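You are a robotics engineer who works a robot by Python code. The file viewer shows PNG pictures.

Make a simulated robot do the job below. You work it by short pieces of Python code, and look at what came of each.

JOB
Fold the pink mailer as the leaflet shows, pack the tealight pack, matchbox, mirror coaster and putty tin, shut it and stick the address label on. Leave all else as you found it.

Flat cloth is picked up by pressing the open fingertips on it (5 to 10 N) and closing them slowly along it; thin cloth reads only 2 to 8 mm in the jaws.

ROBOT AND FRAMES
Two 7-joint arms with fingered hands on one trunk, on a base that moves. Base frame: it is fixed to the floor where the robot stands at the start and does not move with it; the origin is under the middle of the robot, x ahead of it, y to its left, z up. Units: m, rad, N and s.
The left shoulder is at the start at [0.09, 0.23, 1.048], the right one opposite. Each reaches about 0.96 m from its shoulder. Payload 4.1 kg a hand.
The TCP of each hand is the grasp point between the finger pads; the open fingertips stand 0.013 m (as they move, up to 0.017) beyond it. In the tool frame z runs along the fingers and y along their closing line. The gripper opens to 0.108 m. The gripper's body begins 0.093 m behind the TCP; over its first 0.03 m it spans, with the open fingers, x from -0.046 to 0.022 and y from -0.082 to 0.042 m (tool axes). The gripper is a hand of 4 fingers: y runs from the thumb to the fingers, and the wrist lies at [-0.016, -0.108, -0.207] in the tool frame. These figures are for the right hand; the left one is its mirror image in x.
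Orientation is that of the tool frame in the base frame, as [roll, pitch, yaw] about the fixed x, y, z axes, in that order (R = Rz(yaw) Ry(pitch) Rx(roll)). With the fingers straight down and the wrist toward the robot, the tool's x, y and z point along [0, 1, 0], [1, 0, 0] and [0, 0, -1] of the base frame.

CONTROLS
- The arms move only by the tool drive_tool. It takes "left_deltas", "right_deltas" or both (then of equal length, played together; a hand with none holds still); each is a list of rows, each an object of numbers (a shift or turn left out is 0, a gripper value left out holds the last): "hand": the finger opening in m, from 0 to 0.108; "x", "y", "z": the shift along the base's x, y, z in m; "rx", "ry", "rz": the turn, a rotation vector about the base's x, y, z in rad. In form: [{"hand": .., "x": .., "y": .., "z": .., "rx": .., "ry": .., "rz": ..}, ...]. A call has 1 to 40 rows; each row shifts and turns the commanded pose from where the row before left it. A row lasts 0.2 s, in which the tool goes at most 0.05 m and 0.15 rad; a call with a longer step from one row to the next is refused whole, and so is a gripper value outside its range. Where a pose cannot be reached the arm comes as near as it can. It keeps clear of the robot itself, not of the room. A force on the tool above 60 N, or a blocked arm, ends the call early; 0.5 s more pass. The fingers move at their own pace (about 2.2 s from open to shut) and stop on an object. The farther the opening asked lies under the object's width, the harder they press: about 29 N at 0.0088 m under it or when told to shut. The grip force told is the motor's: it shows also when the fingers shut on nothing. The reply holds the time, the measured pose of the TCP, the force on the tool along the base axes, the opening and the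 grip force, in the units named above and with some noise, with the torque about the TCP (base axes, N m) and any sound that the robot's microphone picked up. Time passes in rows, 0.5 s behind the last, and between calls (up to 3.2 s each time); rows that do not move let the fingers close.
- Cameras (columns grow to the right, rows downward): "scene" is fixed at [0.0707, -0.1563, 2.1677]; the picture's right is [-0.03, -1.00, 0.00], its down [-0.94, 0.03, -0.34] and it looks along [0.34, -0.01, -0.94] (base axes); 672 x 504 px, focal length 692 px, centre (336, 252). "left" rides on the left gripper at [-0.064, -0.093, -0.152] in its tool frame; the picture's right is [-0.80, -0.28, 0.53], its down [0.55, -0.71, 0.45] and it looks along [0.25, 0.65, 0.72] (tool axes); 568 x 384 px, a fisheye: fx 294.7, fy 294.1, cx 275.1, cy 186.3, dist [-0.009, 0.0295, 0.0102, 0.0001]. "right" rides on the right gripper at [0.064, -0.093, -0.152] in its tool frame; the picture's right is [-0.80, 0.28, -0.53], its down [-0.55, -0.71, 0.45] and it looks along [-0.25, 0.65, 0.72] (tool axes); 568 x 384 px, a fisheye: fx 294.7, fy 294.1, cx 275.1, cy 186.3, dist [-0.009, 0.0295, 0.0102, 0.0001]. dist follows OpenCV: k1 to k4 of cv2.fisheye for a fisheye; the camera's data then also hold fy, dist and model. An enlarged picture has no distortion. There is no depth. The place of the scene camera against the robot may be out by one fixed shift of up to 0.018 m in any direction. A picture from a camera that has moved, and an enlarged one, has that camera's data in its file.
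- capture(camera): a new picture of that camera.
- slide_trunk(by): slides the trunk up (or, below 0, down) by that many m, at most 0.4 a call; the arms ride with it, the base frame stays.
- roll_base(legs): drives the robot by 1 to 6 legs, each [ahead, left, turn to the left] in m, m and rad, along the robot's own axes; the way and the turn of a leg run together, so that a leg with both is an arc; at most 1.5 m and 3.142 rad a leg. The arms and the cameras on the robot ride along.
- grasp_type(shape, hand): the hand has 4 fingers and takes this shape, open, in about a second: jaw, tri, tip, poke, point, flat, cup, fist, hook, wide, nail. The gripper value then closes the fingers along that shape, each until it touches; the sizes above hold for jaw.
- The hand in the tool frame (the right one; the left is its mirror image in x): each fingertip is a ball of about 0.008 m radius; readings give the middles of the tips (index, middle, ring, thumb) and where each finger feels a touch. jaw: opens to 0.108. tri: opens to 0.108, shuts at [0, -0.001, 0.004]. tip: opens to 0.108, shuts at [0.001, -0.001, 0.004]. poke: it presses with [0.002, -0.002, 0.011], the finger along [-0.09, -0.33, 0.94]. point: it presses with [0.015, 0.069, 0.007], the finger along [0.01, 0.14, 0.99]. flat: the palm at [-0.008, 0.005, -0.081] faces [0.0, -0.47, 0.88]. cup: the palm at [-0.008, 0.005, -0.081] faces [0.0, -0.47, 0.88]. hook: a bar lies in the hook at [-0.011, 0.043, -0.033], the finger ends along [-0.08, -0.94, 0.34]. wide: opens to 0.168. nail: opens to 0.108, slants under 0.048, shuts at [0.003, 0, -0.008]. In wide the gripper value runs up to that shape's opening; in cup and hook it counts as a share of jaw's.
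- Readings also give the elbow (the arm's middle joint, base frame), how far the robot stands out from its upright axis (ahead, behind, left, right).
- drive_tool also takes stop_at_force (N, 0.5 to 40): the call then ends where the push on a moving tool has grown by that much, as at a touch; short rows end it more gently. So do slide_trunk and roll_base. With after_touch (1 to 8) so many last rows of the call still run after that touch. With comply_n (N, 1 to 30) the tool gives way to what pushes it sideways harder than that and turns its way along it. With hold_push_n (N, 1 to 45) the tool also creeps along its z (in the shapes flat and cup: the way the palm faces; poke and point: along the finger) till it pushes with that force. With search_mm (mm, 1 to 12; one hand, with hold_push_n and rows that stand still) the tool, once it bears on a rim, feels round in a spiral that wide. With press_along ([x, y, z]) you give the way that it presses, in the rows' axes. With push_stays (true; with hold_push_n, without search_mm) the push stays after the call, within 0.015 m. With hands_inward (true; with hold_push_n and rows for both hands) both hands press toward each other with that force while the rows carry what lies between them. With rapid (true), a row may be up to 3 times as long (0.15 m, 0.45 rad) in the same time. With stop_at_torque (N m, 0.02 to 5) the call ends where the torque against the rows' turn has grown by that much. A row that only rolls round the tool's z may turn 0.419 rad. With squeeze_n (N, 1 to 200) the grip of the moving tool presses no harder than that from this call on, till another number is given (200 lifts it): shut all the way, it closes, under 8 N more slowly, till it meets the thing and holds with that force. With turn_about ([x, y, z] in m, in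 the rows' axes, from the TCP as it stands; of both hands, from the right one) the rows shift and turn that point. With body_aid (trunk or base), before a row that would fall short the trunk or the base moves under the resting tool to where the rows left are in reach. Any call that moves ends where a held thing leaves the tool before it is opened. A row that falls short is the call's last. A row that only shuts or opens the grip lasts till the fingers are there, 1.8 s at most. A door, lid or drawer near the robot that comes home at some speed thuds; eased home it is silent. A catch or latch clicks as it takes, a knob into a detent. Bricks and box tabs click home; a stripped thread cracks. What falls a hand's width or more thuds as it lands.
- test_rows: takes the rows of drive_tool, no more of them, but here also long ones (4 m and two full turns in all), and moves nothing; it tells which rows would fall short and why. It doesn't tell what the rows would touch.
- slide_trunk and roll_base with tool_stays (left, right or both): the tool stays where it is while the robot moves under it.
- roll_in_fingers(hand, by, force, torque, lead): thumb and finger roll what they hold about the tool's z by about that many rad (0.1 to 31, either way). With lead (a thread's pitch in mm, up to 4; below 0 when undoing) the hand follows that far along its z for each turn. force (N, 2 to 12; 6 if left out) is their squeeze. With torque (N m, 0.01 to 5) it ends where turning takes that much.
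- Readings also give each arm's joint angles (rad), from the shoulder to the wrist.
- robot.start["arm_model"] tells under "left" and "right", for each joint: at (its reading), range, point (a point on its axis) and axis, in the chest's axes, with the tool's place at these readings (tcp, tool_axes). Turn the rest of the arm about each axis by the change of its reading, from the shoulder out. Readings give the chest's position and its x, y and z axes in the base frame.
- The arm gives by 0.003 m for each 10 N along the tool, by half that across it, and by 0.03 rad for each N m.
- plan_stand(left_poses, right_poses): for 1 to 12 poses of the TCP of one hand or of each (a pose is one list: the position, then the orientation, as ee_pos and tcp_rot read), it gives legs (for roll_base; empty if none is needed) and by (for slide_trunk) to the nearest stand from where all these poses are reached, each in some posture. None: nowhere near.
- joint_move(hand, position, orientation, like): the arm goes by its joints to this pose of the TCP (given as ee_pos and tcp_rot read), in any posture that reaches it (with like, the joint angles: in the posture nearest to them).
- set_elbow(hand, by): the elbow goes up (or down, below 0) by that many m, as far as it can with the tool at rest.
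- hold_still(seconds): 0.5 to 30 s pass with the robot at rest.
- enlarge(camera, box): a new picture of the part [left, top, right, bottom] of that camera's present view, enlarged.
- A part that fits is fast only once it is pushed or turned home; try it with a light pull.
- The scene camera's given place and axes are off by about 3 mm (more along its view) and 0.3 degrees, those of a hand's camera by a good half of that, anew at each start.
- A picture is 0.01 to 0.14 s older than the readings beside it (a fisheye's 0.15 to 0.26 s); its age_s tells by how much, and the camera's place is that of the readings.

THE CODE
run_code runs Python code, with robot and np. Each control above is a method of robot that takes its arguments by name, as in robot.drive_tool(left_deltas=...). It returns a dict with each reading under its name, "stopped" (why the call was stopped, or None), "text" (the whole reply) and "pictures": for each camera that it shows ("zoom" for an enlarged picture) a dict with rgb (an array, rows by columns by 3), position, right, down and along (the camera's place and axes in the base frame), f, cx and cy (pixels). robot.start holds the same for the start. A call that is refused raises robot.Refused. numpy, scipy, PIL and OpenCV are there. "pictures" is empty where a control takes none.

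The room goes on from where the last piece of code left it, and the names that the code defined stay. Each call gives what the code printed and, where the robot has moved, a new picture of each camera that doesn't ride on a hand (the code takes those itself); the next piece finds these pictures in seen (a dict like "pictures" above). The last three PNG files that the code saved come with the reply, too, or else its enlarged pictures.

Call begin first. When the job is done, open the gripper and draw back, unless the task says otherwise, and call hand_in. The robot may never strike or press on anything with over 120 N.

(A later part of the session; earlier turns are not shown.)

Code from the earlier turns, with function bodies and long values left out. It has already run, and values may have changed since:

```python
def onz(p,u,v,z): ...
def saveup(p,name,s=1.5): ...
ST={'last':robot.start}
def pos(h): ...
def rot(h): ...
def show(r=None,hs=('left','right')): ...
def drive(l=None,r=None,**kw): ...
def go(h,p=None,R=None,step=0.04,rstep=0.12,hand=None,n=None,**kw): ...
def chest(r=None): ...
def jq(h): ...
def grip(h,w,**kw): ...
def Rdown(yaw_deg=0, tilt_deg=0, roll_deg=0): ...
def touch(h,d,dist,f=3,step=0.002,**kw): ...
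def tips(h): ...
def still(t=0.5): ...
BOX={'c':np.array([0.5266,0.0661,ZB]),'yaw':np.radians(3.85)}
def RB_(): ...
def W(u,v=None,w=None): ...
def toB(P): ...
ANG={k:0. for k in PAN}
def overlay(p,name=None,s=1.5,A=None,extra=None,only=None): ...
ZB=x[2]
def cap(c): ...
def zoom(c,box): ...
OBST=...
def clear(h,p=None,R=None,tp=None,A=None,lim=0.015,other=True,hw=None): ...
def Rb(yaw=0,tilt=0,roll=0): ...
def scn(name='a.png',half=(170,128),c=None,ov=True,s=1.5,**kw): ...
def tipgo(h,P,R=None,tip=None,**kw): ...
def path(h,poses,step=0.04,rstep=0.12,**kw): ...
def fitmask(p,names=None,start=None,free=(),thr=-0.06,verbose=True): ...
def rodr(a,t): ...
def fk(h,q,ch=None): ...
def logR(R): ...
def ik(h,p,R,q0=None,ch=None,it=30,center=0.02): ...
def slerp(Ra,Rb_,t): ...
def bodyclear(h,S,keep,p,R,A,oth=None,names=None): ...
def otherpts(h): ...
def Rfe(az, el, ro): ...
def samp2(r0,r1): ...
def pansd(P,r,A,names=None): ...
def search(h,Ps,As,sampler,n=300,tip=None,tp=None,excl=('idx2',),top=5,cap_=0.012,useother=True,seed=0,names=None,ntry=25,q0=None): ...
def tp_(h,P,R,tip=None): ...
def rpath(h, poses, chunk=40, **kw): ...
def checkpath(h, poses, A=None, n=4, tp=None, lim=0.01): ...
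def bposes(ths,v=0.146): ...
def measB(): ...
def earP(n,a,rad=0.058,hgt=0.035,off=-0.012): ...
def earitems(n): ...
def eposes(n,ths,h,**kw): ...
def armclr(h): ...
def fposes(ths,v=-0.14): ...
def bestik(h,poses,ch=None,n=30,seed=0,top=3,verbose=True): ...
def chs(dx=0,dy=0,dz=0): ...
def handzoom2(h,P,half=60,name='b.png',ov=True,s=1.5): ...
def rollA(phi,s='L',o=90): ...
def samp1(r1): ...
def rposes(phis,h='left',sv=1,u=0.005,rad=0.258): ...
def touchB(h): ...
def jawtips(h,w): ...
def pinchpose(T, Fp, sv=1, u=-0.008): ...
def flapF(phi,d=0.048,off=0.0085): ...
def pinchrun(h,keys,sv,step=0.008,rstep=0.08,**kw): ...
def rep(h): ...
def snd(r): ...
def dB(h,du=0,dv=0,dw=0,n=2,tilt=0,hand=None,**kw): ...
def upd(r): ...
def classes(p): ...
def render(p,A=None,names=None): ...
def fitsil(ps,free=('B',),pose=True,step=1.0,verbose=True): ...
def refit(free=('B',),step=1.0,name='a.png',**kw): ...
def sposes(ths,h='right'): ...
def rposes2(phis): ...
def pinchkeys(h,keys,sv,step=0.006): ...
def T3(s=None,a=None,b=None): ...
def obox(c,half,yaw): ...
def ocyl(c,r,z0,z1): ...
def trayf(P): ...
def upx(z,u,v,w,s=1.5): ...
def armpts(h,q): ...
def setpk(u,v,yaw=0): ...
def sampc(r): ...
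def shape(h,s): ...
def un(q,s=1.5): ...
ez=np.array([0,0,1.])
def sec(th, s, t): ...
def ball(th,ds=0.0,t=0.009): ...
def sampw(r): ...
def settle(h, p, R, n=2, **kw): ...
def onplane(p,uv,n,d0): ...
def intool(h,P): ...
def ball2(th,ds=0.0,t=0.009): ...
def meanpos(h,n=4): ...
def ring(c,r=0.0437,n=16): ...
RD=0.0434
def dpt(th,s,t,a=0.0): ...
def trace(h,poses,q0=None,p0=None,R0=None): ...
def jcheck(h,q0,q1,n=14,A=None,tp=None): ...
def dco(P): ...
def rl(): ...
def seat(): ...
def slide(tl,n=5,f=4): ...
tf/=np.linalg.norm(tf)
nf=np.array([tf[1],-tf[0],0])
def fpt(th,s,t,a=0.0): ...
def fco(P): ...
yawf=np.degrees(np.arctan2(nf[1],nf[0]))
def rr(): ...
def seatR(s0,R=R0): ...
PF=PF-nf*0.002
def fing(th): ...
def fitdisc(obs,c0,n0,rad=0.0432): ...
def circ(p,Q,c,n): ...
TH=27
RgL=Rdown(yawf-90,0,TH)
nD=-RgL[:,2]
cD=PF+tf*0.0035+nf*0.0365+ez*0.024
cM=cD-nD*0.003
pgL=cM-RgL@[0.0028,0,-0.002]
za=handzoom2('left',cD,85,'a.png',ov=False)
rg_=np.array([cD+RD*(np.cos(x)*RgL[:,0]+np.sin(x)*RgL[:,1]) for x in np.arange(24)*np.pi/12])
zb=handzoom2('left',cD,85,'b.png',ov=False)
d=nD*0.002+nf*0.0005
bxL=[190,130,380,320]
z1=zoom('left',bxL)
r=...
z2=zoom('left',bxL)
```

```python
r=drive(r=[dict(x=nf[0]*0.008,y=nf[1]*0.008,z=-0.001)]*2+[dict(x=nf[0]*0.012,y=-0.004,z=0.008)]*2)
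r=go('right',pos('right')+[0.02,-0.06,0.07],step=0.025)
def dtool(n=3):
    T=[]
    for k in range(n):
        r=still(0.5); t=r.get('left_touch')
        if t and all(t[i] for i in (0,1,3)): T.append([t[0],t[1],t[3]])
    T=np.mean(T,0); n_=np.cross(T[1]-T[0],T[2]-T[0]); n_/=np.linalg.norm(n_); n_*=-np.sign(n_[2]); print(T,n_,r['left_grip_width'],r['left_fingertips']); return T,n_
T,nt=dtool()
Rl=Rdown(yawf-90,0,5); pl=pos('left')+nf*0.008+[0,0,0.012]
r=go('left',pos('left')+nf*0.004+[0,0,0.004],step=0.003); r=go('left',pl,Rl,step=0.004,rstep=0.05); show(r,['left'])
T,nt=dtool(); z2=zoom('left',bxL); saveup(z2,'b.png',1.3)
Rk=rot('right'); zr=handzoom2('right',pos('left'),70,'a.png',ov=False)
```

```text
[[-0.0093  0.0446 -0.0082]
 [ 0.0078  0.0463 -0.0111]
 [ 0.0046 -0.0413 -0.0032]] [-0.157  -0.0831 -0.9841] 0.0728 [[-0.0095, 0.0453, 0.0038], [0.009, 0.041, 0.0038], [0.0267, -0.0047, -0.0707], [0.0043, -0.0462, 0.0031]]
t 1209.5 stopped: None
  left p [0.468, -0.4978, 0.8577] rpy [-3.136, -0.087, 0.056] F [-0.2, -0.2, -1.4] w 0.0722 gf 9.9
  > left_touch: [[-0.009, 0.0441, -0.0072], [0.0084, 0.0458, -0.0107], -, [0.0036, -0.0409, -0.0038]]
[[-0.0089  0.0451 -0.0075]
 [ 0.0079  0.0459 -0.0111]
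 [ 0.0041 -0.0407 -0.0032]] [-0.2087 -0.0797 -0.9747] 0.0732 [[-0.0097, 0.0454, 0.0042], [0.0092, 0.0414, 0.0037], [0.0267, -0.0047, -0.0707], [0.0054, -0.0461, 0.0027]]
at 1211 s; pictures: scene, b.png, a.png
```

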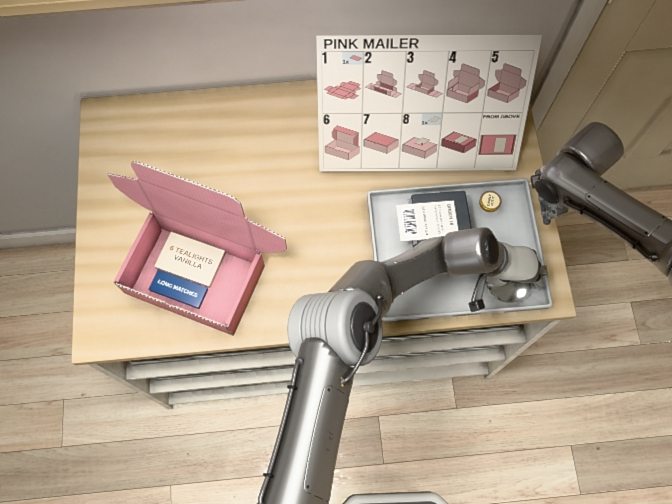

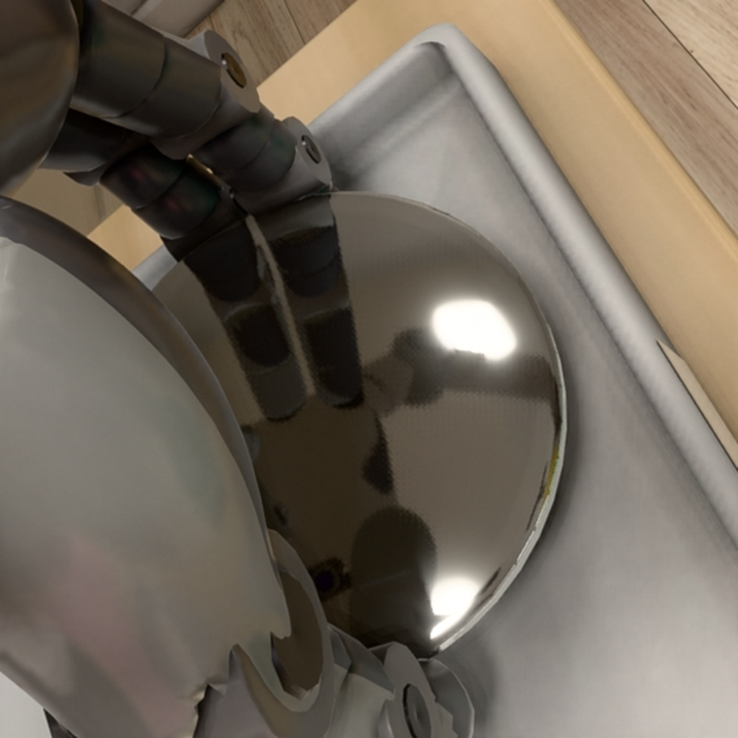

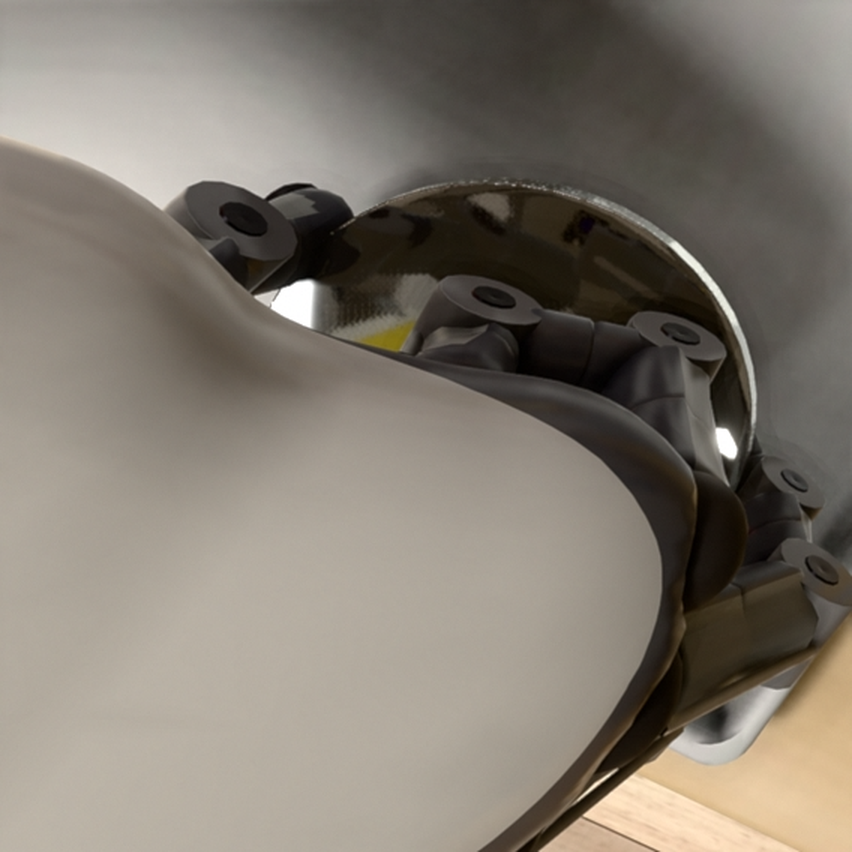

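```python
s13=lambda Q:[((q[0]+0.5)/1.3*1.5-0.5,(q[1]+0.5)/1.3*1.5-0.5) for q in Q]
c0=pos('left')+rot('left')@[0.002,0.002,-0.009]
cD,nD=fitdisc([(z2,s13([(340,193),(410,201),(480,239),(529,300),(555,380),(555,470),(527,547),(478,609),(438,641),(177,263)]))],c0,-rot('left')[:,2])
print(intool('left',cD),nD@rot('left'))
cD,nD=fitdisc([(z2,s13([(340,193),(410,201),(480,239),(529,300),(555,380),(555,470),(527,547),(478,609),(438,641),(177,263)])),(zr,[(345,226),(420,191),(500,186),(600,208),(678,257),(727,322),(747,400)])],c0,-rot('left')[:,2])
print(intool('left',cD),nD@rot('left'),nD)
cdt=np.array([0.002,0.002,-0.004])  # middle of the underside
for hd,tl,ro in [(-90,0,0),(-85,0,4),(-80,0,6),(-75,2,4),(-80,4,2)]:
    R=Rb(hd,tl,ro); p=W(0.020,-0.004,0.016+0.008)-R@cdt
    q=ik('left',p,R,jq('left'),it=60); Pa,ra=armpts('left',q[0])
    print(hd,tl,ro,clear('left',p,R,lim=0.015),np.round(q[0],2),'%.4f'%q[1],round(pansd(Pa,ra,None),3)); print(np.round(toB(np.array(ST['last']['left_fingertips'])[[0,1,3]]@R.T+p),4).tolist())
```

```text
res [-0.2  0.2  0.2 -0.1 -0.3  0.1  0.2 -0.1 -0.1  0. ]
[ 0.0034  0.0056 -0.0015] [-0.1802 -0.1889 -0.9653]
res [ 0.3  0.3 -0.3 -0.9 -1.  -0.2  0.2  0.3  0.2 -0.5 -0.2 -0.1 -0.6 -0.2  0.2  0.1 -0.3]
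[ 0.0014  0.003  -0.0076] [-0.2463 -0.0815 -0.9658] [-0.335   0.0574  0.9405]
-90 0 0 {'table': (10, 'idx2'), 'tea': (-7, 'th2'), 'base': (8, 'idx2'), 'lid': (0, 'wrist'), 'wL': (0, 'wrist'), 'T': (0, 'wrist')} [ 1.3   0.74 -2.54  0.51  0.36  1.47  0.54] 0.0725 0.016
[[0.0083, -0.0474, 0.0158], [0.0272, -0.0434, 0.0163], [0.0234, 0.0441, 0.0173]]
-85 0 4 {'table': (9, 'idx2'), 'tea': (-6, 'th2'), 'base': (7, 'idx2')} [ 1.13  0.64 -2.54  0.13  0.44  1.6   0.64] 0.0280 0.023
[[0.0127, -0.0482, 0.015], [0.0311, -0.0426, 0.0168], [0.0197, 0.0443, 0.0176]]
-80 0 6 {'table': (9, 'idx2'), 'tea': (-6, 'th2'), 'base': (7, 'idx2')} [ 1.1   0.7  -2.16  0.17  0.01  1.51  0.71] 0.0020 0.043
[[0.0169, -0.0486, 0.0146], [0.0347, -0.0414, 0.0171], [0.0157, 0.0441, 0.0177]]
-75 2 4 {'table': (10, 'th2'), 'tea': (-8, 'th2'), 'base': (8, 'th2'), 'lid': (14, 'palm')} [ 1.12  0.71 -2.4   0.22  0.28  1.49  0.76] 0.0026 0.047
[[0.0205, -0.0491, 0.0165], [0.0376, -0.0403, 0.0182], [0.0115, 0.0432, 0.0159]]
-80 4 2 {'table': (8, 'th2'), 'tea': (-10, 'th2'), 'base': (6, 'th2'), 'lid': (13, 'palm')} [ 1.09  0.63 -2.54  0.06  0.53  1.66  0.72] 0.0363 0.03
[[0.0163, -0.0492, 0.0184], [0.0342, -0.042, 0.0193], [0.0154, 0.0434, 0.0141]]
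at 1211 s; pictures: none, as the robot has not moved
```

```python
PR=[(np.array([0.50,-0.66,1.0]),Rdown(10,-10,0)),(np.array([0.33,-0.70,1.0]),Rdown(30,20,0))]
if checkpath('right',PR,lim=0.03): r=path('right',PR)
Rc=Rdown(-86,0,-3)
PL=[(np.array([0.470,-0.47,0.862]),Rc),(np.array([0.468,-0.30,0.866]),Rc),(np.array([0.475,-0.16,0.866]),Rdown(-75,0,-3))]
if checkpath('left',PL,lim=0.03):
    r=path('left',PL,step=0.015,rstep=0.05); show(r,['left']); print(armclr('left'))
```

```text
path right {} margin 0.32 arm 0.111  
path left {'tray': (15, 'idx2', 2), 'table': (29, 'mid2', 0), 'disp': (19, 'ring0', 1), 'peel': (26, 'ring0', 1), 'wR': (-8, 'wrist', 2), 'lid': (27, 'wrist', 2), 'T': (29, 'wrist', 2)} margin 0.42 arm -0.018
at 1214 s; pictures: scene
```

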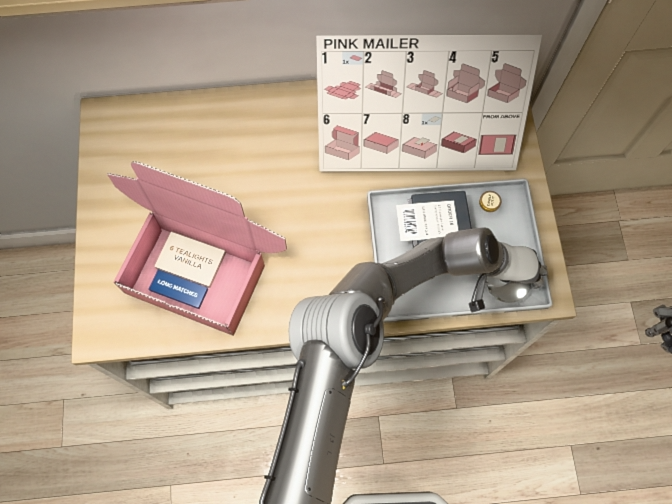

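```python
PL=[(np.array([0.470,-0.47,0.862]),Rc),(np.array([0.466,-0.33,0.868]),Rdown(-70,0,0)),(np.array([0.450,-0.17,0.868]),Rdown(-50,0,0))]
if checkpath('left',PL,lim=0.03):
    r=path('left',PL,step=0.015,rstep=0.05); show(r,['left']); print(armclr('left'))
    ch=chest()
    for dx,dy in [(0,0.2),(0,0.3),(0.03,0.3),(0.05,0.25),(0.03,0.38)]:
        c2=(ch[0]+[dx,dy,0],ch[1]); print(dx,dy)
        R=Rb(-78,0,0); p=W(0.020,-0.004,0.016+0.011)-R@cdt
        q=jq('left'); 
        for t in np.linspace(0.2,1,5): q=ik('left',pos('left'),rot('left'),q,(ch[0]+np.array([dx,dy,0])*t,ch[1]))[0]
        for pp_,RR in [(pos('left'),rot('left')),(W(0,-0.2,0.11),Rb(-60,0,0)),(p+[0,0,0.08],R),(p,R)]:
            q,ep,er=ik('left',pp_,RR,q,c2,it=50); print('   ',np.round(q,2),'%.4f'%ep)
```

```text
path left {'tray': (17, 'idx2', 2), 'table': (29, 'mid2', 0), 'disp': (22, 'ring0', 1), 'peel': (28, 'ring0', 2)} margin 0.33 arm 0.044  
t 1219.6 stopped: None
  left p [0.45, -0.1699, 0.8681] rpy [3.141, 0.003, 0.7] F [0.1, -1.1, -0.3] w 0.0731 gf 10.3
  > left_touch: [[-0.009, 0.0448, -0.0083], [0.0078, 0.0464, -0.0104], -, [0.0045, -0.0417, -0.0032]]
('box', 0.087)
0 0.2
    [ 1.4   0.53 -1.85  1.67  0.67 -0.54  1.15] 0.0000
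    [ 1.87  0.61 -2.47  1.79  0.98  0.25  0.67] 0.0000
    [ 1.56  0.74 -2.37  0.99  0.08  1.04  1.04] 0.0000
    [ 1.31  0.67 -2.1   0.76 -0.15  1.08  1.08] 0.0000
0 0.3
    [ 1.43  0.29 -1.81  1.48  0.78 -0.59  1.13] 0.0000
    [ 1.93  0.39 -2.42  1.72  1.26  0.22  0.6 ] 0.0001
    [ 1.66  0.57 -2.5   1.08  0.3   0.92  1.03] 0.0000
    [ 1.4   0.54 -2.22  0.84 -0.01  0.94  1.14] 0.0000
0.03 0.3
    [ 1.39  0.32 -1.77  1.58  0.69 -0.68  1.18] 0.0000
    [ 1.8   0.53 -2.17  1.84  1.27 -0.06  0.45] 0.0001
    [ 1.73  0.61 -2.53  1.27  0.35  0.81  0.97] 0.0000
    [ 1.46  0.6  -2.28  1.06  0.04  0.81  1.1 ] 0.0000
0.05 0.25
    [ 1.34  0.45 -1.77  1.74  0.59 -0.72  1.21] 0.0000
    [ 1.74  0.69 -2.15  1.95  1.08 -0.1   0.52] 0.0000
    [ 1.72  0.73 -2.54  1.36  0.29  0.79  0.92] 0.0000
    [ 1.45  0.72 -2.27  1.16 -0.    0.79  1.05] 0.0000
0.03 0.38
    [ 1.42  0.11 -1.75  1.36  0.8  -0.68  1.13] 0.0000
    [ 1.71  0.41 -1.96  1.71  1.44 -0.25  0.31] 0.0000
    [ 1.35  0.64 -1.42  1.36  2.06 -0.94 -1.01] 0.0000
    [ 1.2   0.54 -1.33  1.23  1.94 -0.96 -1.09] 0.0000
at 1220 s; pictures: scene
```

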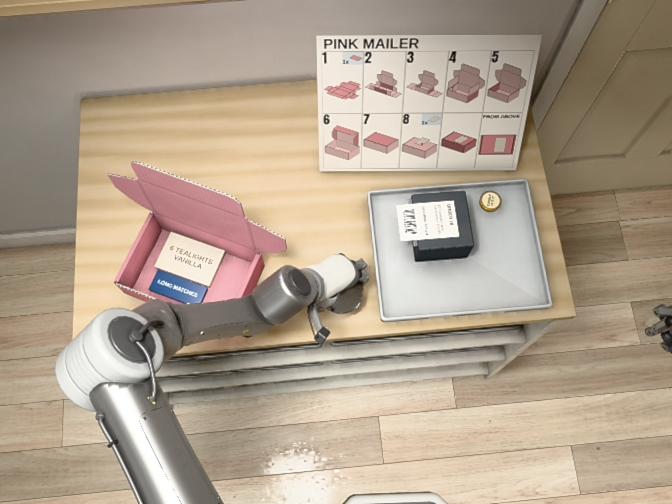

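```python
r=upd(robot.roll_base(legs=[[0.01,0.26,0]],tool_stays='left')); show(r,['left']); print(r['robot x, y, heading'],jq('left'),armclr('left'))
Rp=Rb(-78,0,0); pp=W(0.019,-0.004,0.016+0.0105)-Rp@cdt
PL=[(np.array([0.435,-0.14,0.90]),Rdown(-60,0,0)),(W(-0.003,-0.2,0.112),Rb(-55,0,0)),(W(0.0,-0.08,0.112),Rb(-70,0,0)),(W(0.012,-0.003,0.108),Rp),(pp+[0,0,0.03],Rp)]
ok=checkpath('left',PL,lim=0.03); trace('left',PL+[(pp,Rp)]); print(clear('left',pp,Rp,lim=0.02))
nt=np.array([-0.23,-0.08,-0.97]); nt/=np.linalg.norm(nt); e1=np.cross(nt,[0,1,0]); e1/=np.linalg.norm(e1); e2=np.cross(nt,e1)
rim_t=np.array([cdt+RD*(np.cos(a)*e1+np.sin(a)*e2) for a in np.arange(12)*np.pi/6]); print(np.round(toB(rim_t@Rp.T+pp),3).tolist())
```

```text
t 1226.0 stopped: None
  left p [0.4509, -0.1679, 0.8674] rpy [3.141, 0.003, 0.708] F [0.7, -0.1, -0.3] w 0.0736 gf 9.9
  > left_touch: [[-0.0088, 0.0449, -0.0089], [0.008, 0.047, -0.0102], -, [0.0048, -0.0392, -0.0034]]
[-0.171, -0.0436, 0.014] [ 1.689  0.297 -2.26   1.518  0.293 -0.278  1.943] ('box', 0.088)
path left {'oR': (20, 'th2', 2), 'sR': (19, 'th2', 2), 'wR': (24, 'palm', 2), 'eFR': (28, 'th2', 2), 'iR': (20, 'idx2', 3), 'lid': (9, 'palm', 4), 'eBR': (26, 'mid2', 2), 'T': (23, 'palm', 3), 'tea': (25, 'th2', 4), 'B': (27, 'ring0', 4), 'wL': (29, 'wrist', 4)} margin 0.20 arm 0.027  
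[ 0.435 -0.14   0.9  ] [ 1.68  0.44 -2.17  1.65  0.45 -0.23  1.53] err 0.000 mg 0.36
[ 0.422 -0.064  0.935] [ 1.77  0.6  -2.27  1.77  0.63  0.06  1.08] err 0.000 mg 0.29
[0.471 0.046 0.935] [ 1.58  0.76 -2.13  1.35 -0.21  0.65  1.46] err 0.000 mg 0.20
[0.512 0.112 0.931] [ 1.36  0.76 -1.79  0.98 -0.52  1.05  1.41] err 0.000 mg 0.57
[0.516 0.111 0.875] [ 1.23  0.67 -1.66  0.83 -0.63  1.09  1.37] err 0.000 mg 0.79
[0.516 0.111 0.845] [ 1.18  0.62 -1.62  0.75 -0.67  1.1   1.34] err 0.000 mg 0.71
{'table': (12, 'idx2'), 'tea': (-5, 'th2'), 'mat': (17, 'th2'), 'base': (10, 'idx2'), 'B': (19, 'ring0'), 'lid': (9, 'palm')}
[[0.06, 0.005, 0.037], [0.051, 0.025, 0.033], [0.033, 0.037, 0.029], [0.011, 0.038, 0.023], [-0.009, 0.028, 0.019], [-0.021, 0.01, 0.016], [-0.022, -0.013, 0.016], [-0.013, -0.033, 0.02], [0.005, -0.045, 0.024], [0.027, -0.046, 0.03], [0.047, -0.036, 0.034], [0.059, -0.018, 0.037]]
at 1226 s; pictures: scene
```

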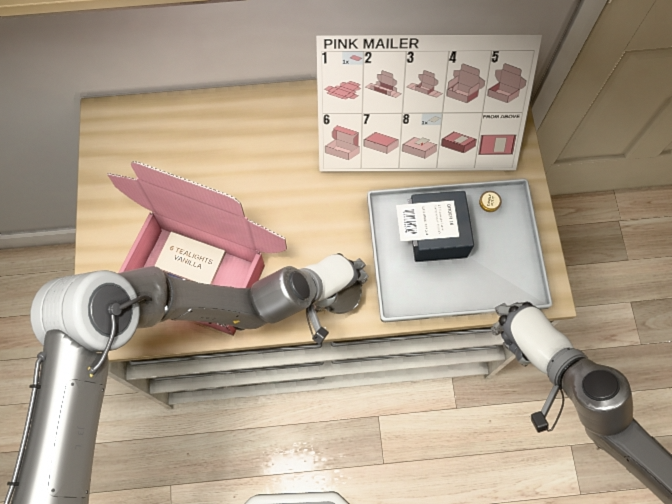

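```python
Rp=Rb(-80,-8.5,0); pp=W(0.019,-0.0065,0.0255)-Rp@cdt
PL=[(np.array([0.435,-0.14,0.90]),Rdown(-60,0,0)),(W(-0.003,-0.2,0.114),Rb(-55,0,0)),(W(0.0,-0.08,0.114),Rb(-70,0,0)),(W(0.012,-0.004,0.110),Rb(-78,-4,0)),(pp+[0,0,0.02],Rp)]
ok=checkpath('left',PL,lim=0.02); print(clear('left',pp,Rp,lim=0.02)); print(np.round(toB(np.array(ST['last']['left_fingertips'])[[0,1,3]]@Rp.T+pp),4).tolist()); print(np.round(toB(rim_t@Rp.T+pp),3).tolist())
if ok:
    r=path('left',PL[:4],step=0.015,rstep=0.05); show(r,['left']); print(armclr('left'))
    if not r['stopped']:
        r=go('left',*PL[4],step=0.008,stop_at_force=3); r=still(0.5); show(r,['left']); print(toB(pos('left'))-toB(pp),armclr('left'))
        overlay(cap('left'),'a.png',2,only=['base','B','lid'],extra=rim_t@rot('left').T+pos('left'))
```

```text
path left {'lid': (7, 'palm', 4), 'T': (15, 'wrist', 4), 'tea': (10, 'mid2', 4)} margin 0.20 arm 0.019  
{'table': (5, 'idx2'), 'tea': (0, 'mid2'), 'base': (3, 'idx2'), 'B': (17, 'ring0'), 'lid': (7, 'palm'), 'T': (15, 'wrist')}
[[0.0147, -0.0496, 0.011], [0.0327, -0.0425, 0.0121], [0.0137, 0.0414, 0.0249]]
[[0.061, -0.001, 0.035], [0.052, 0.02, 0.036], [0.034, 0.033, 0.033], [0.012, 0.036, 0.029], [-0.008, 0.028, 0.023], [-0.021, 0.01, 0.018], [-0.023, -0.012, 0.016], [-0.014, -0.033, 0.015], [0.004, -0.046, 0.018], [0.026, -0.049, 0.022], [0.046, -0.041, 0.028], [0.059, -0.023, 0.033]]
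t 1231.7 stopped: None
  left p [0.5103, 0.1132, 0.9323] rpy [-3.071, 0.003, -0.186] F [-0.2, -0.6, -0.9] w 0.0733 gf 10.3
  > left_touch: [[-0.0085, 0.0451, -0.0091], [0.0079, 0.046, -0.0119], -, [0.0039, -0.0398, -0.0034]]
('box', 0.038)
t 1235.4 stopped: None
  left p [0.5166, 0.1077, 0.866] rpy [-2.994, -0.005, -0.226] F [-0.4, 0.0, -0.7] w 0.0719 gf 10.1
  > left_touch: [[-0.0097, 0.0448, -0.0093], [0.0083, 0.0469, -0.0124], -, [0.0044, -0.039, -0.0046]]
[ 0.0016 -0.0008  0.0216] ('box', 0.02)
at 1235 s; pictures: scene, a.png
```

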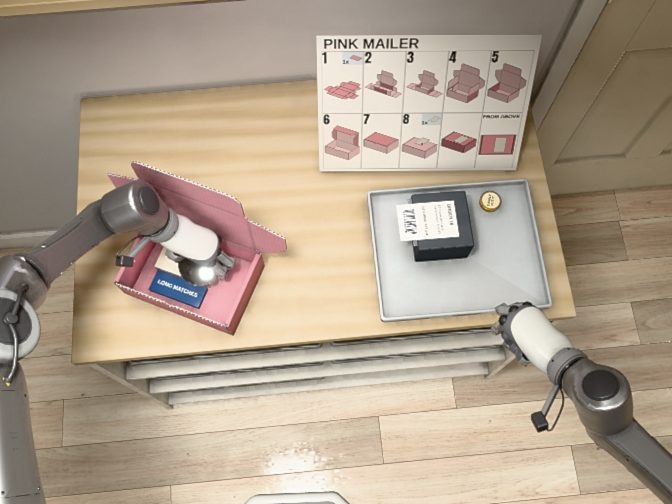

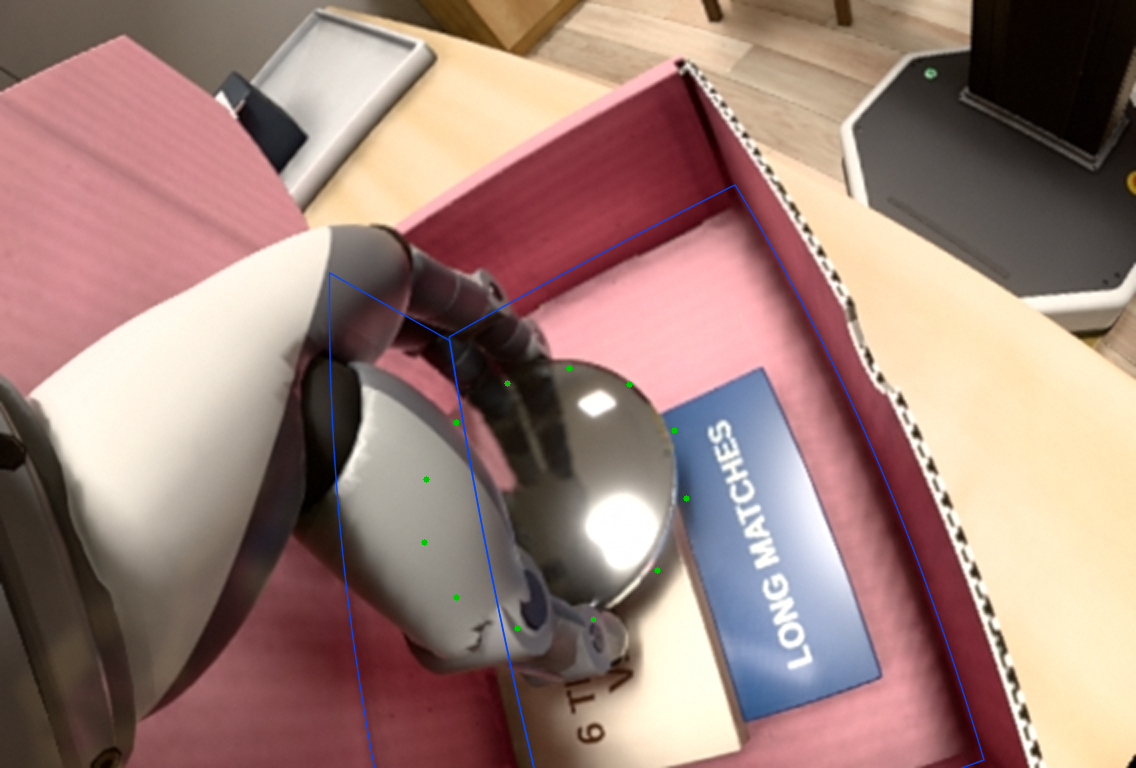

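```python
r=go('left',pp+[0,0,0.006]+RB_()@[0,-0.001,0],Rp,step=0.004,stop_at_force=2); r=touch('left',[0,0,-1],0.010,f=2,step=0.001); r=still(0.6); show(r,['left']); print(toB(pos('left'))-toB(pp),r['left_mean force'],toB(tips('left'))[[0,1,3]])
z1=zoom('left',bxL); saveup(z1,'a.png',1.3)
```

```text
t 1239.3 stopped: None
  left p [0.5139, 0.1088, 0.8436] rpy [-2.994, 0.008, -0.225] F [0.8, 0.4, 1.4] w 0.0727 gf 10.3
  > left_touch: [[-0.0093, 0.0445, -0.0093], [0.0084, 0.0471, -0.0117], -, [0.0037, -0.0407, -0.0013]]
[-0.0013 -0.0008 -0.0008] [0.41, -0.03, 0.0] [[ 0.0128 -0.0508  0.0104]
 [ 0.0312 -0.0434  0.0112]
 [ 0.0125  0.0406  0.024 ]]
at 1239 s; pictures: scene, a.png
```

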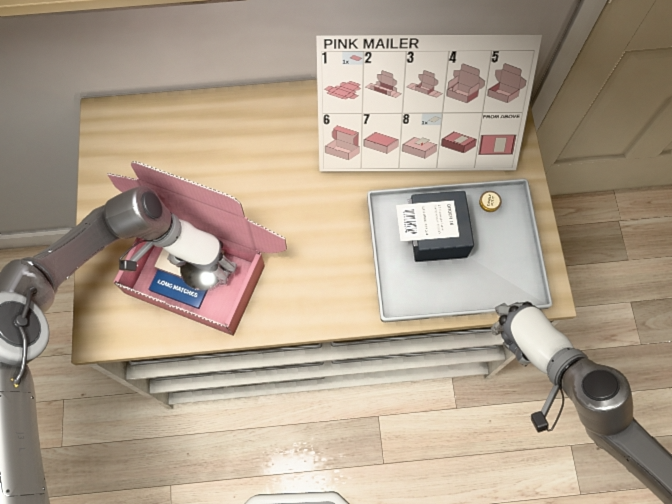

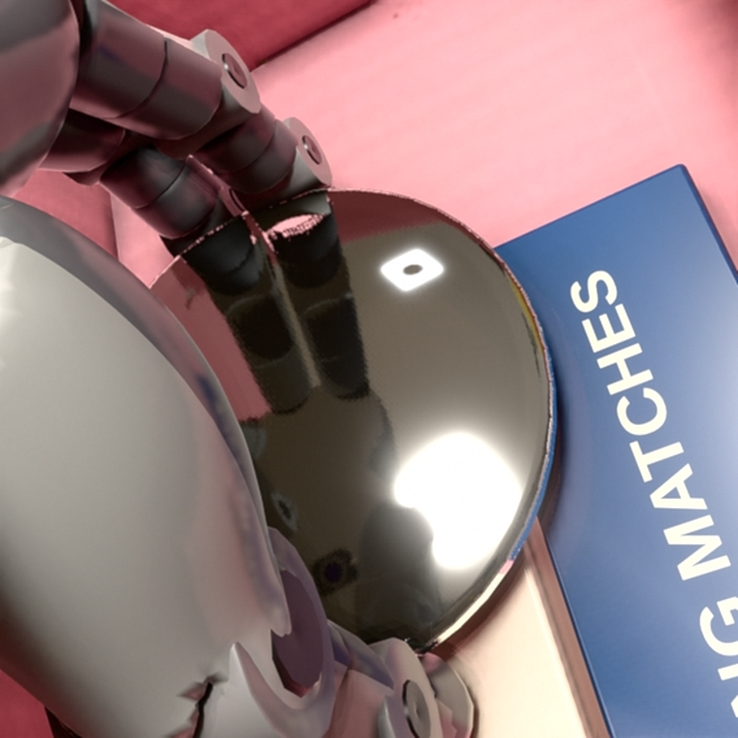

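```python
for w in (0.079,0.083,0.087,0.092,0.100):
    r=grip('left',w); snd(r); print(w,r['left_grip_width'],r['left_finger_force'],r.get('left_touch'))
    if w==0.087: z1=zoom('left',bxL); saveup(z1,'a.png',1.3)
d=RB_()@[-0.0006,0,0.005]
r=drive(l=[dict(x=d[0],y=d[1],z=d[2])]*5,stop_at_force=3); show(r,['left'])
PL=[(W(0.008,-0.004,0.11),Rb(-76,-4,0)),(W(-0.07,0.08,0.15),Rb(-50,5,0)),(np.array([0.36,0.42,0.99]),Rdown(-50,15,0))]
if checkpath('left',PL,lim=0.02): r=path('left',PL,step=0.025)
zc=scn('b.png',half=(70,52),c=W(0,0.0,0.02),ov=False)
```

```text
0.079 0.0782 0.1 None
0.083 0.0804 0.0 None
0.087 0.0868 0.0 None
0.092 0.0903 0.1 None
0.1 0.0992 0.1 [None, [0.0138, 0.0588, 0.0126], None, None]
t 1244.3 stopped: None
  left p [0.5101, 0.1082, 0.8692] rpy [-2.995, 0.005, -0.227] F [0.5, 0.1, -0.2] w 0.0996 gf 0.1
path left {'lid': (14, 'palm', 0)} margin 0.54 arm 0.027
at 1249 s; pictures: scene, a.png, b.png
```

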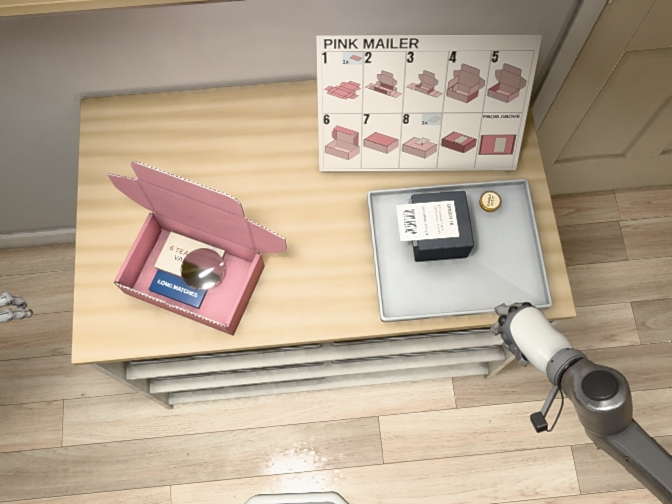

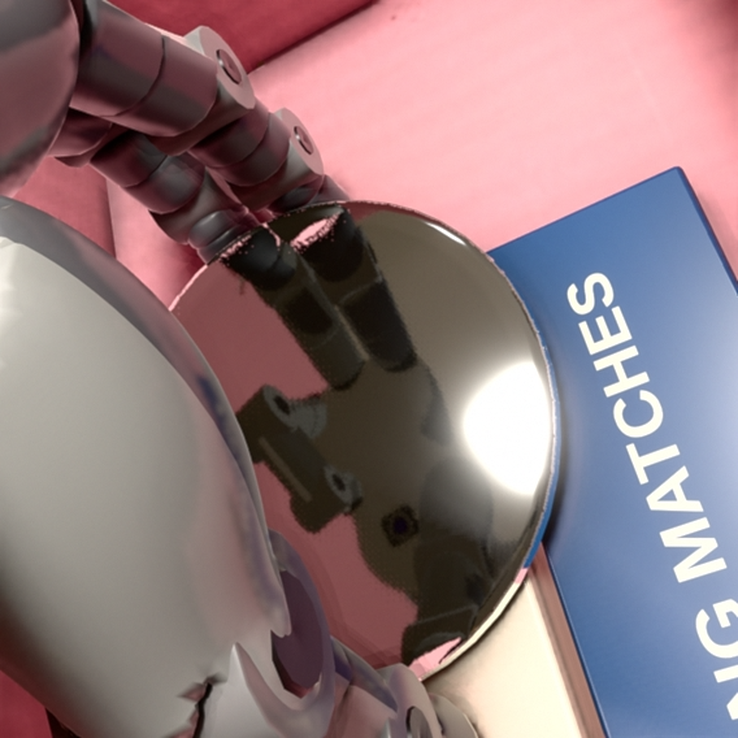

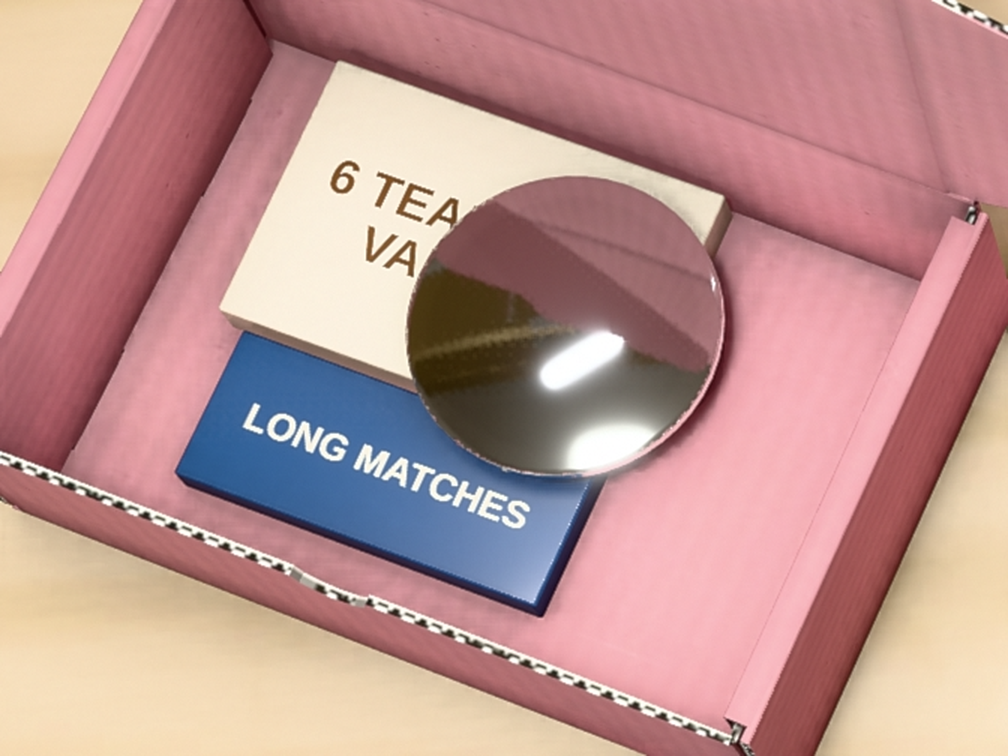

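```python
h='right'
pts=np.array([toB(upx(zc,*q,0.022)) for q in [(565,176),(680,222),(722,320),(690,420),(565,472),(450,430),(408,325),(450,222)]]); s_=np.linalg.lstsq(np.c_[2*pts[:,:2],np.ones(8)],(pts[:,:2]**2).sum(1),rcond=None)[0]; cm=s_[:2]; print(cm,np.sqrt(s_[2]+cm@cm))
tg=np.array([0.028,0.024]); dr=(tg-cm)/np.linalg.norm(tg-cm)
a=cm-dr*0.059; b=tg-dr*0.049
Ps=[W(*a,0.06),W(*a,0.0245),W(*b,0.0245)]
o=search(h,Ps,[None]*3,sampc([(30,90),(15,30),(-20,10)]),n=200,top=3)
Rn=o[0][6](0); OBST['mir']=ocyl(W(*cm,0),RD,ZB+0.016,ZB+0.022)
ap=[(np.array([0.36,-0.15,1.0]),Rdown(30,15,0)),tp_(h,W(-0.01,-0.07,0.13),Rn),tp_(h,Ps[0],Rn),tp_(h,Ps[1],Rn)]
if checkpath(h,ap,lim=0.02):
    r=path(h,ap[:3],step=0.035); r=settle(h,*ap[3],step=0.01); print(toB(tips(h)[0]),armclr(h))
    r=tipgo(h,Ps[2],Rn,step=0.003,stop_at_force=3); show(r,[h]); print(toB(tips(h)[0]))
    out=[tp_(h,W(*(b-dr*0.008),0.032),Rn),tp_(h,W(-0.01,-0.05,0.08),Rn),tp_(h,W(-0.03,-0.07,0.13),Rn),(np.array([0.38,-0.2,1.0]),Rdown(10,5,0))]
    checkpath(h,out); r=path(h,out,step=0.03)
    zc=scn('b.png',half=(70,52),c=W(0,0.0,0.02),ov=False)
```

```text
[ 0.0204 -0.0089] 0.043874595504080315
clear 0.000 margin 0.50 arm 0.061 True [ 34.  19. -15.] [ 0.96  0.24 -1.41  1.55 -0.05 -1.43  1.33]
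clear -0.000 margin 0.77 arm 0.063 True [59. 20.  8.] [ 0.95  0.52 -1.41  1.63  0.08 -0.65  1.38]
clear -0.000 margin 0.65 arm 0.046 True [47. 24. -7.] [ 0.88  0.38 -1.38  1.64 -0.16 -1.07  1.34]
path right {'F': (0, 'th0', 3), 'eFR': (7, 'th0', 3), 'oR': (9, 'th0', 3), 'sR': (6, 'th0', 3), 'iR': (1, 'th0', 3), 'table': (18, 'idx2', 3), 'mir': (8, 'idx2', 3), 'base': (16, 'idx2', 3)} margin 0.08 arm 0.076
at 1249 s; pictures: none, as the robot has not moved
```

```python
Ps=[W(*a,0.06),W(*a,0.0255),W(*b,0.0255)]
mir_=OBST.pop('mir'); o=search(h,Ps,[None]*3,sampc([(10,90),(-5,22),(-25,15)]),n=300,top=4); OBST['mir']=mir_
Rn=o[0][6](0)
ap=[(np.array([0.38,-0.17,1.0]),Rdown(30,15,0)),tp_(h,W(-0.01,-0.07,0.13),Rn),tp_(h,Ps[0],Rn),tp_(h,Ps[1],Rn)]
if checkpath(h,ap,lim=0.02):
    r=path(h,ap[:3],step=0.035); r=settle(h,*ap[3],step=0.01); print(toB(tips(h)[0]),armclr(h))
    r=tipgo(h,Ps[2],Rn,step=0.003,stop_at_force=3); show(r,[h]); print(toB(tips(h)[0]))
    out=[tp_(h,W(*(b-dr*0.008),0.032),Rn),tp_(h,W(-0.005,-0.05,0.08),Rn),tp_(h,W(-0.02,-0.07,0.13),Rn),(np.array([0.40,-0.22,1.0]),Rdown(10,5,0))]
    checkpath(h,out); r=path(h,out,step=0.03)
    zc=scn('b.png',half=(70,52),c=W(0,0.0,0.02),ov=False)
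```

```text
clear 0.012 margin 0.46 arm 0.090 True [ 21.   0. -10.] [ 1.19  0.2  -1.44  1.45  0.53 -1.54  1.55]
clear 0.012 margin 0.36 arm 0.094 True [ 16.  -3. -16.] [ 1.27  0.13 -1.48  1.32  0.68 -1.62  1.56]
clear 0.012 margin 0.37 arm 0.091 True [ 30.  -4. -23.] [ 1.29  0.13 -1.53  1.34  0.66 -1.56  1.36]
clear 0.012 margin 0.51 arm 0.089 True [ 34.  -2. -12.] [ 1.21  0.25 -1.47  1.49  0.57 -1.42  1.38]
path right {'table': (19, 'idx2', 3), 'mir': (8, 'idx2', 3), 'base': (17, 'idx2', 3), 'F': (15, 'th0', 3), 'sR': (17, 'ring1', 3), 'iR': (16, 'ring1', 3)} margin 0.13 arm 0.094  
[ 0.0066 -0.0671  0.0253] ('box', 0.098)
t 1260.1 stopped: None
  right p [0.507, 0.0881, 0.8518] rpy [3.131, 0.18, 1.541] F [-1.5, -0.8, 0.5] w 0.0001 gf 0.1
  > right_touch: [[0.0057, 0.0044, 0.0109], -, -, -]
[ 0.0161 -0.0259  0.0252]
path right {'tea': (7, 'idx2', 0), 'mir': (1, 'idx2', 0)} margin 0.16 arm 0.097
at 1263 s; pictures: scene, b.png
```

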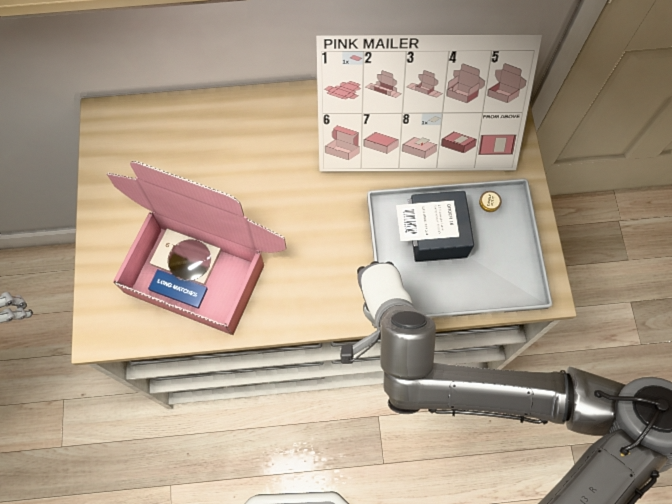

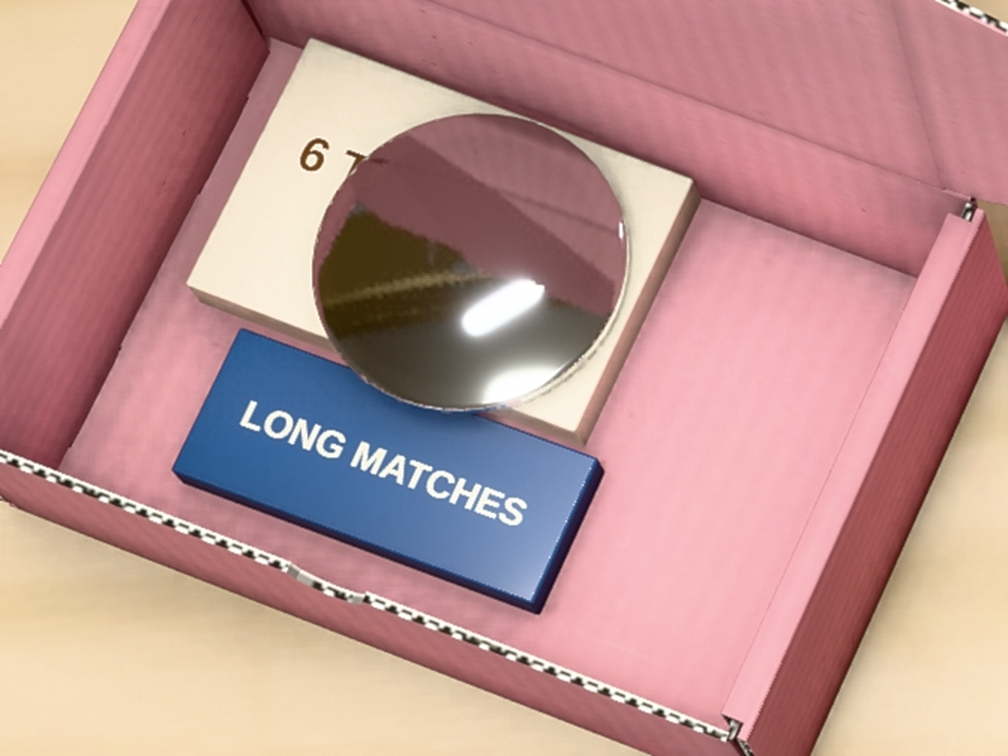

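```python
refit(free=('B',),name='c.png'); print(BOX,ANG['B'])
for q in [(187,287),(309,38),(693,180),(576,428)]: print(toB(upx(zc,*q,0.016)))
setpk(0.034,0.036); OBST['mir']=ocyl(W(0.028,0.024,0),RD,ZB+0.016,ZB+0.022)
shape(h,'nail'); grip(h,0.053,squeeze_n=200)
r=go('left',[0.30,0.50,1.0],Rdown(-40,20,0))
r=upd(robot.roll_base(legs=[[0.05,-0.10,0]])); show(r); print(r['robot x, y, heading'])
zs=scn('b.png',half=(42,32),c=np.array([0.65,-0.48,0.835]),ov=False)
```

```text
sil [0.5032 0.1216] -0.3997 {'B': np.float64(88.4)}
{'c': array([0.5032, 0.1216, 0.8226]), 'yaw': np.float64(-0.39974779545513833)} 88.36997378923061
[-0.0073  0.0937  0.016 ]
[0.0727 0.095  0.016 ]
[ 0.0732 -0.025   0.016 ]
[-0.0052 -0.0253  0.016 ]
t 1270.2 stopped: None
  left p [0.3502, 0.3994, 0.9995] rpy [2.793, 0.0, 0.879] F [-0.4, -0.7, 0.1] w 0.0997 gf 0.0
  right p [0.4531, -0.3209, 1.0006] rpy [3.052, -0.003, 1.75] F [-0.1, -0.1, -0.4] w 0.0535 gf 0.1
[-0.1185, -0.1466, 0.01]
at 1270 s; pictures: scene, c.png, b.png
```

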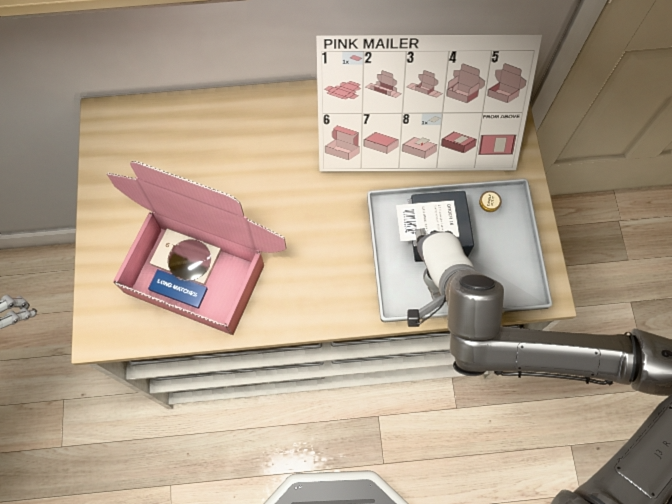

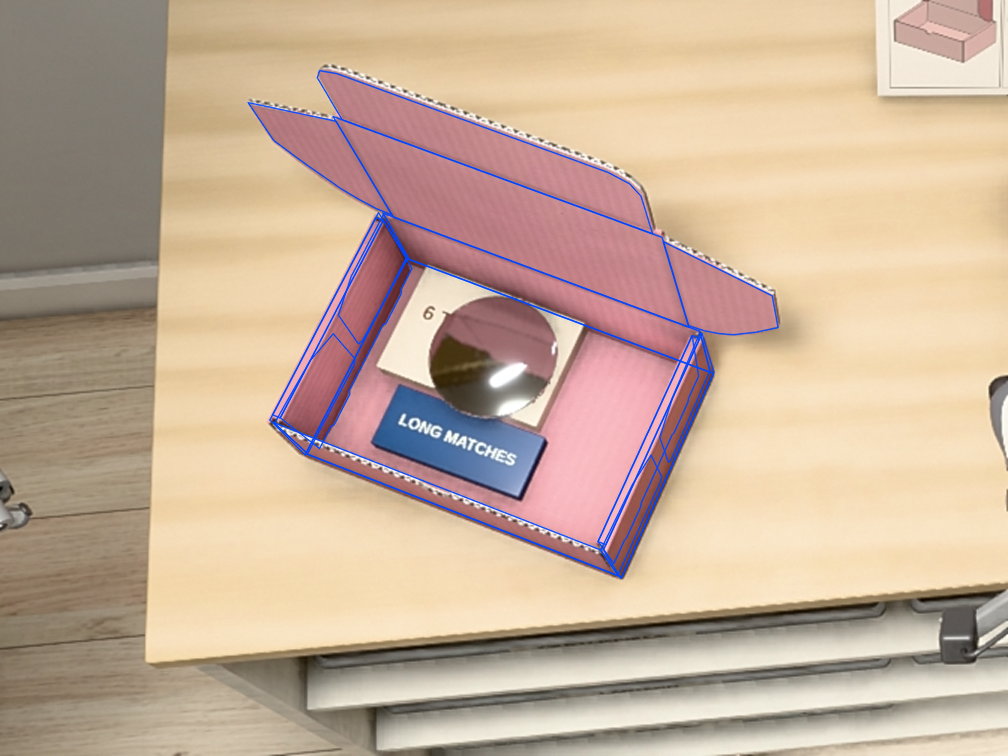

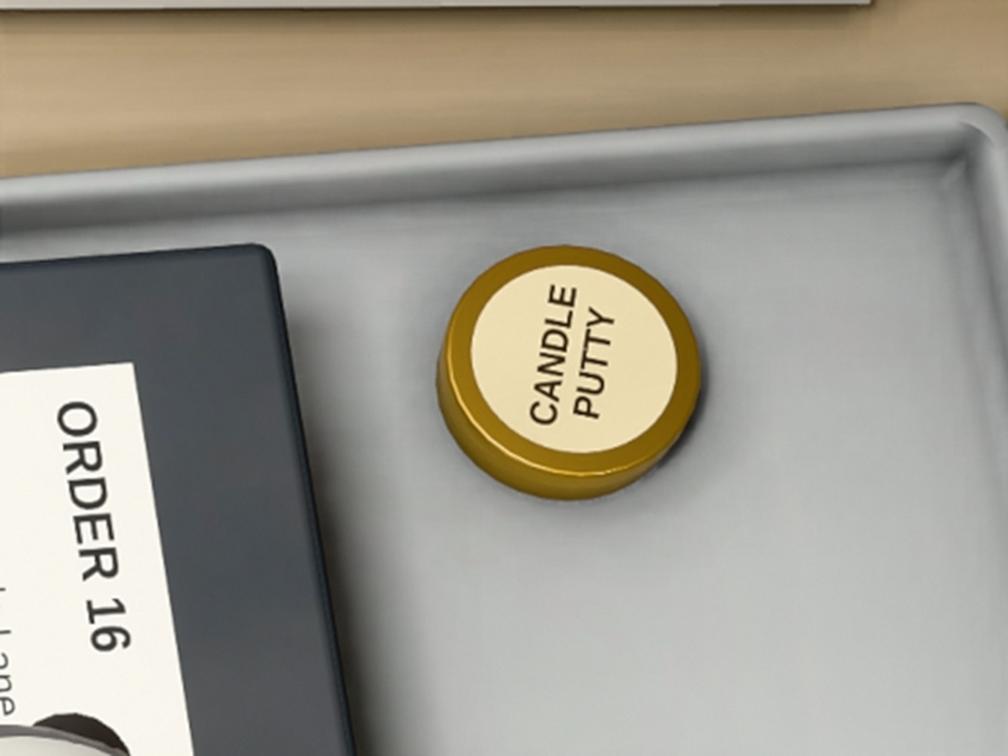

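```python
ANG['B']-=0.7
tc=onz(zs,*un((574,359)),0.838); print(tc,np.linalg.norm(onz(zs,*un((701,368)),0.838)-tc), onz(zs,*un((960,118)),0.838), onz(zs,*un((265,247)),0.898))
OBST['tin']=ocyl(tc,0.0215,0.826,0.838)
tpn=np.array(ST['last']['right_fingertips']); print(tpn)
for hd in (-50,-35,35,45,55,65):
    R=Rdown(hd,1.3,0); p=np.array([tc[0],tc[1],0.8295]); q,ep,er=ik(h,p,R,jq(h),it=60); print(hd,clear(h,p,R,lim=0.025),np.round(q,2),'%.4f'%ep, 'idxDIP',np.round(p+R@[0,0.058,-0.02],3))
```

```text
[ 0.6526 -0.4905  0.838 ] 0.02232771608868893 [ 0.6975 -0.5642  0.838 ] [ 0.6483 -0.425   0.898 ]
[[ 0.      0.0344 -0.0046]
 [-0.0097 -0.0044 -0.0512]
 [-0.027  -0.0084 -0.0588]
 [-0.0018 -0.0352 -0.0062]]
-50 {'tray': (1, 'idx2'), 'disp': (2, 'th0'), 'table': (6, 'idx2'), 'tin': (5, 'idx2')} [ 0.92  0.71 -1.19  1.22  0.53 -1.31  1.77] 0.0000 idxDIP [ 0.69  -0.535  0.851]
-35 {'tray': (0, 'idx1'), 'disp': (12, 'th0'), 'table': (6, 'idx2'), 'tin': (5, 'idx2')} [ 0.89  0.79 -1.21  1.29  0.52 -1.14  1.59] 0.0000 idxDIP [ 0.7   -0.524  0.851]
35 {'tray': (-1, 'idx2'), 'table': (6, 'idx2'), 'tin': (5, 'idx2')} [ 1.14  0.93 -1.57  1.14  1.91 -0.41 -0.37] 0.0000 idxDIP [ 0.7   -0.458  0.851]
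45 {'tray': (1, 'idx2'), 'table': (6, 'idx2'), 'tin': (5, 'idx2')} [ 1.06  0.87 -1.31  1.    1.99 -0.64 -0.74] 0.0000 idxDIP [ 0.693 -0.45   0.851]
55 {'tray': (1, 'idx2'), 'disp': (23, 'idx0'), 'table': (6, 'idx2'), 'tin': (5, 'idx2')} [ 1.04  0.79 -1.16  0.81  2.04 -0.86 -1.05] 0.0000 idxDIP [ 0.686 -0.443  0.851]
65 {'tray': (1, 'idx2'), 'disp': (16, 'idx0'), 'table': (6, 'idx2'), 'tin': (5, 'idx2')} [ 1.1   0.63 -1.    0.45  2.01 -1.12 -1.39] 0.0002 idxDIP [ 0.677 -0.438  0.851]
at 1270 s; pictures: none, as the robot has not moved
```

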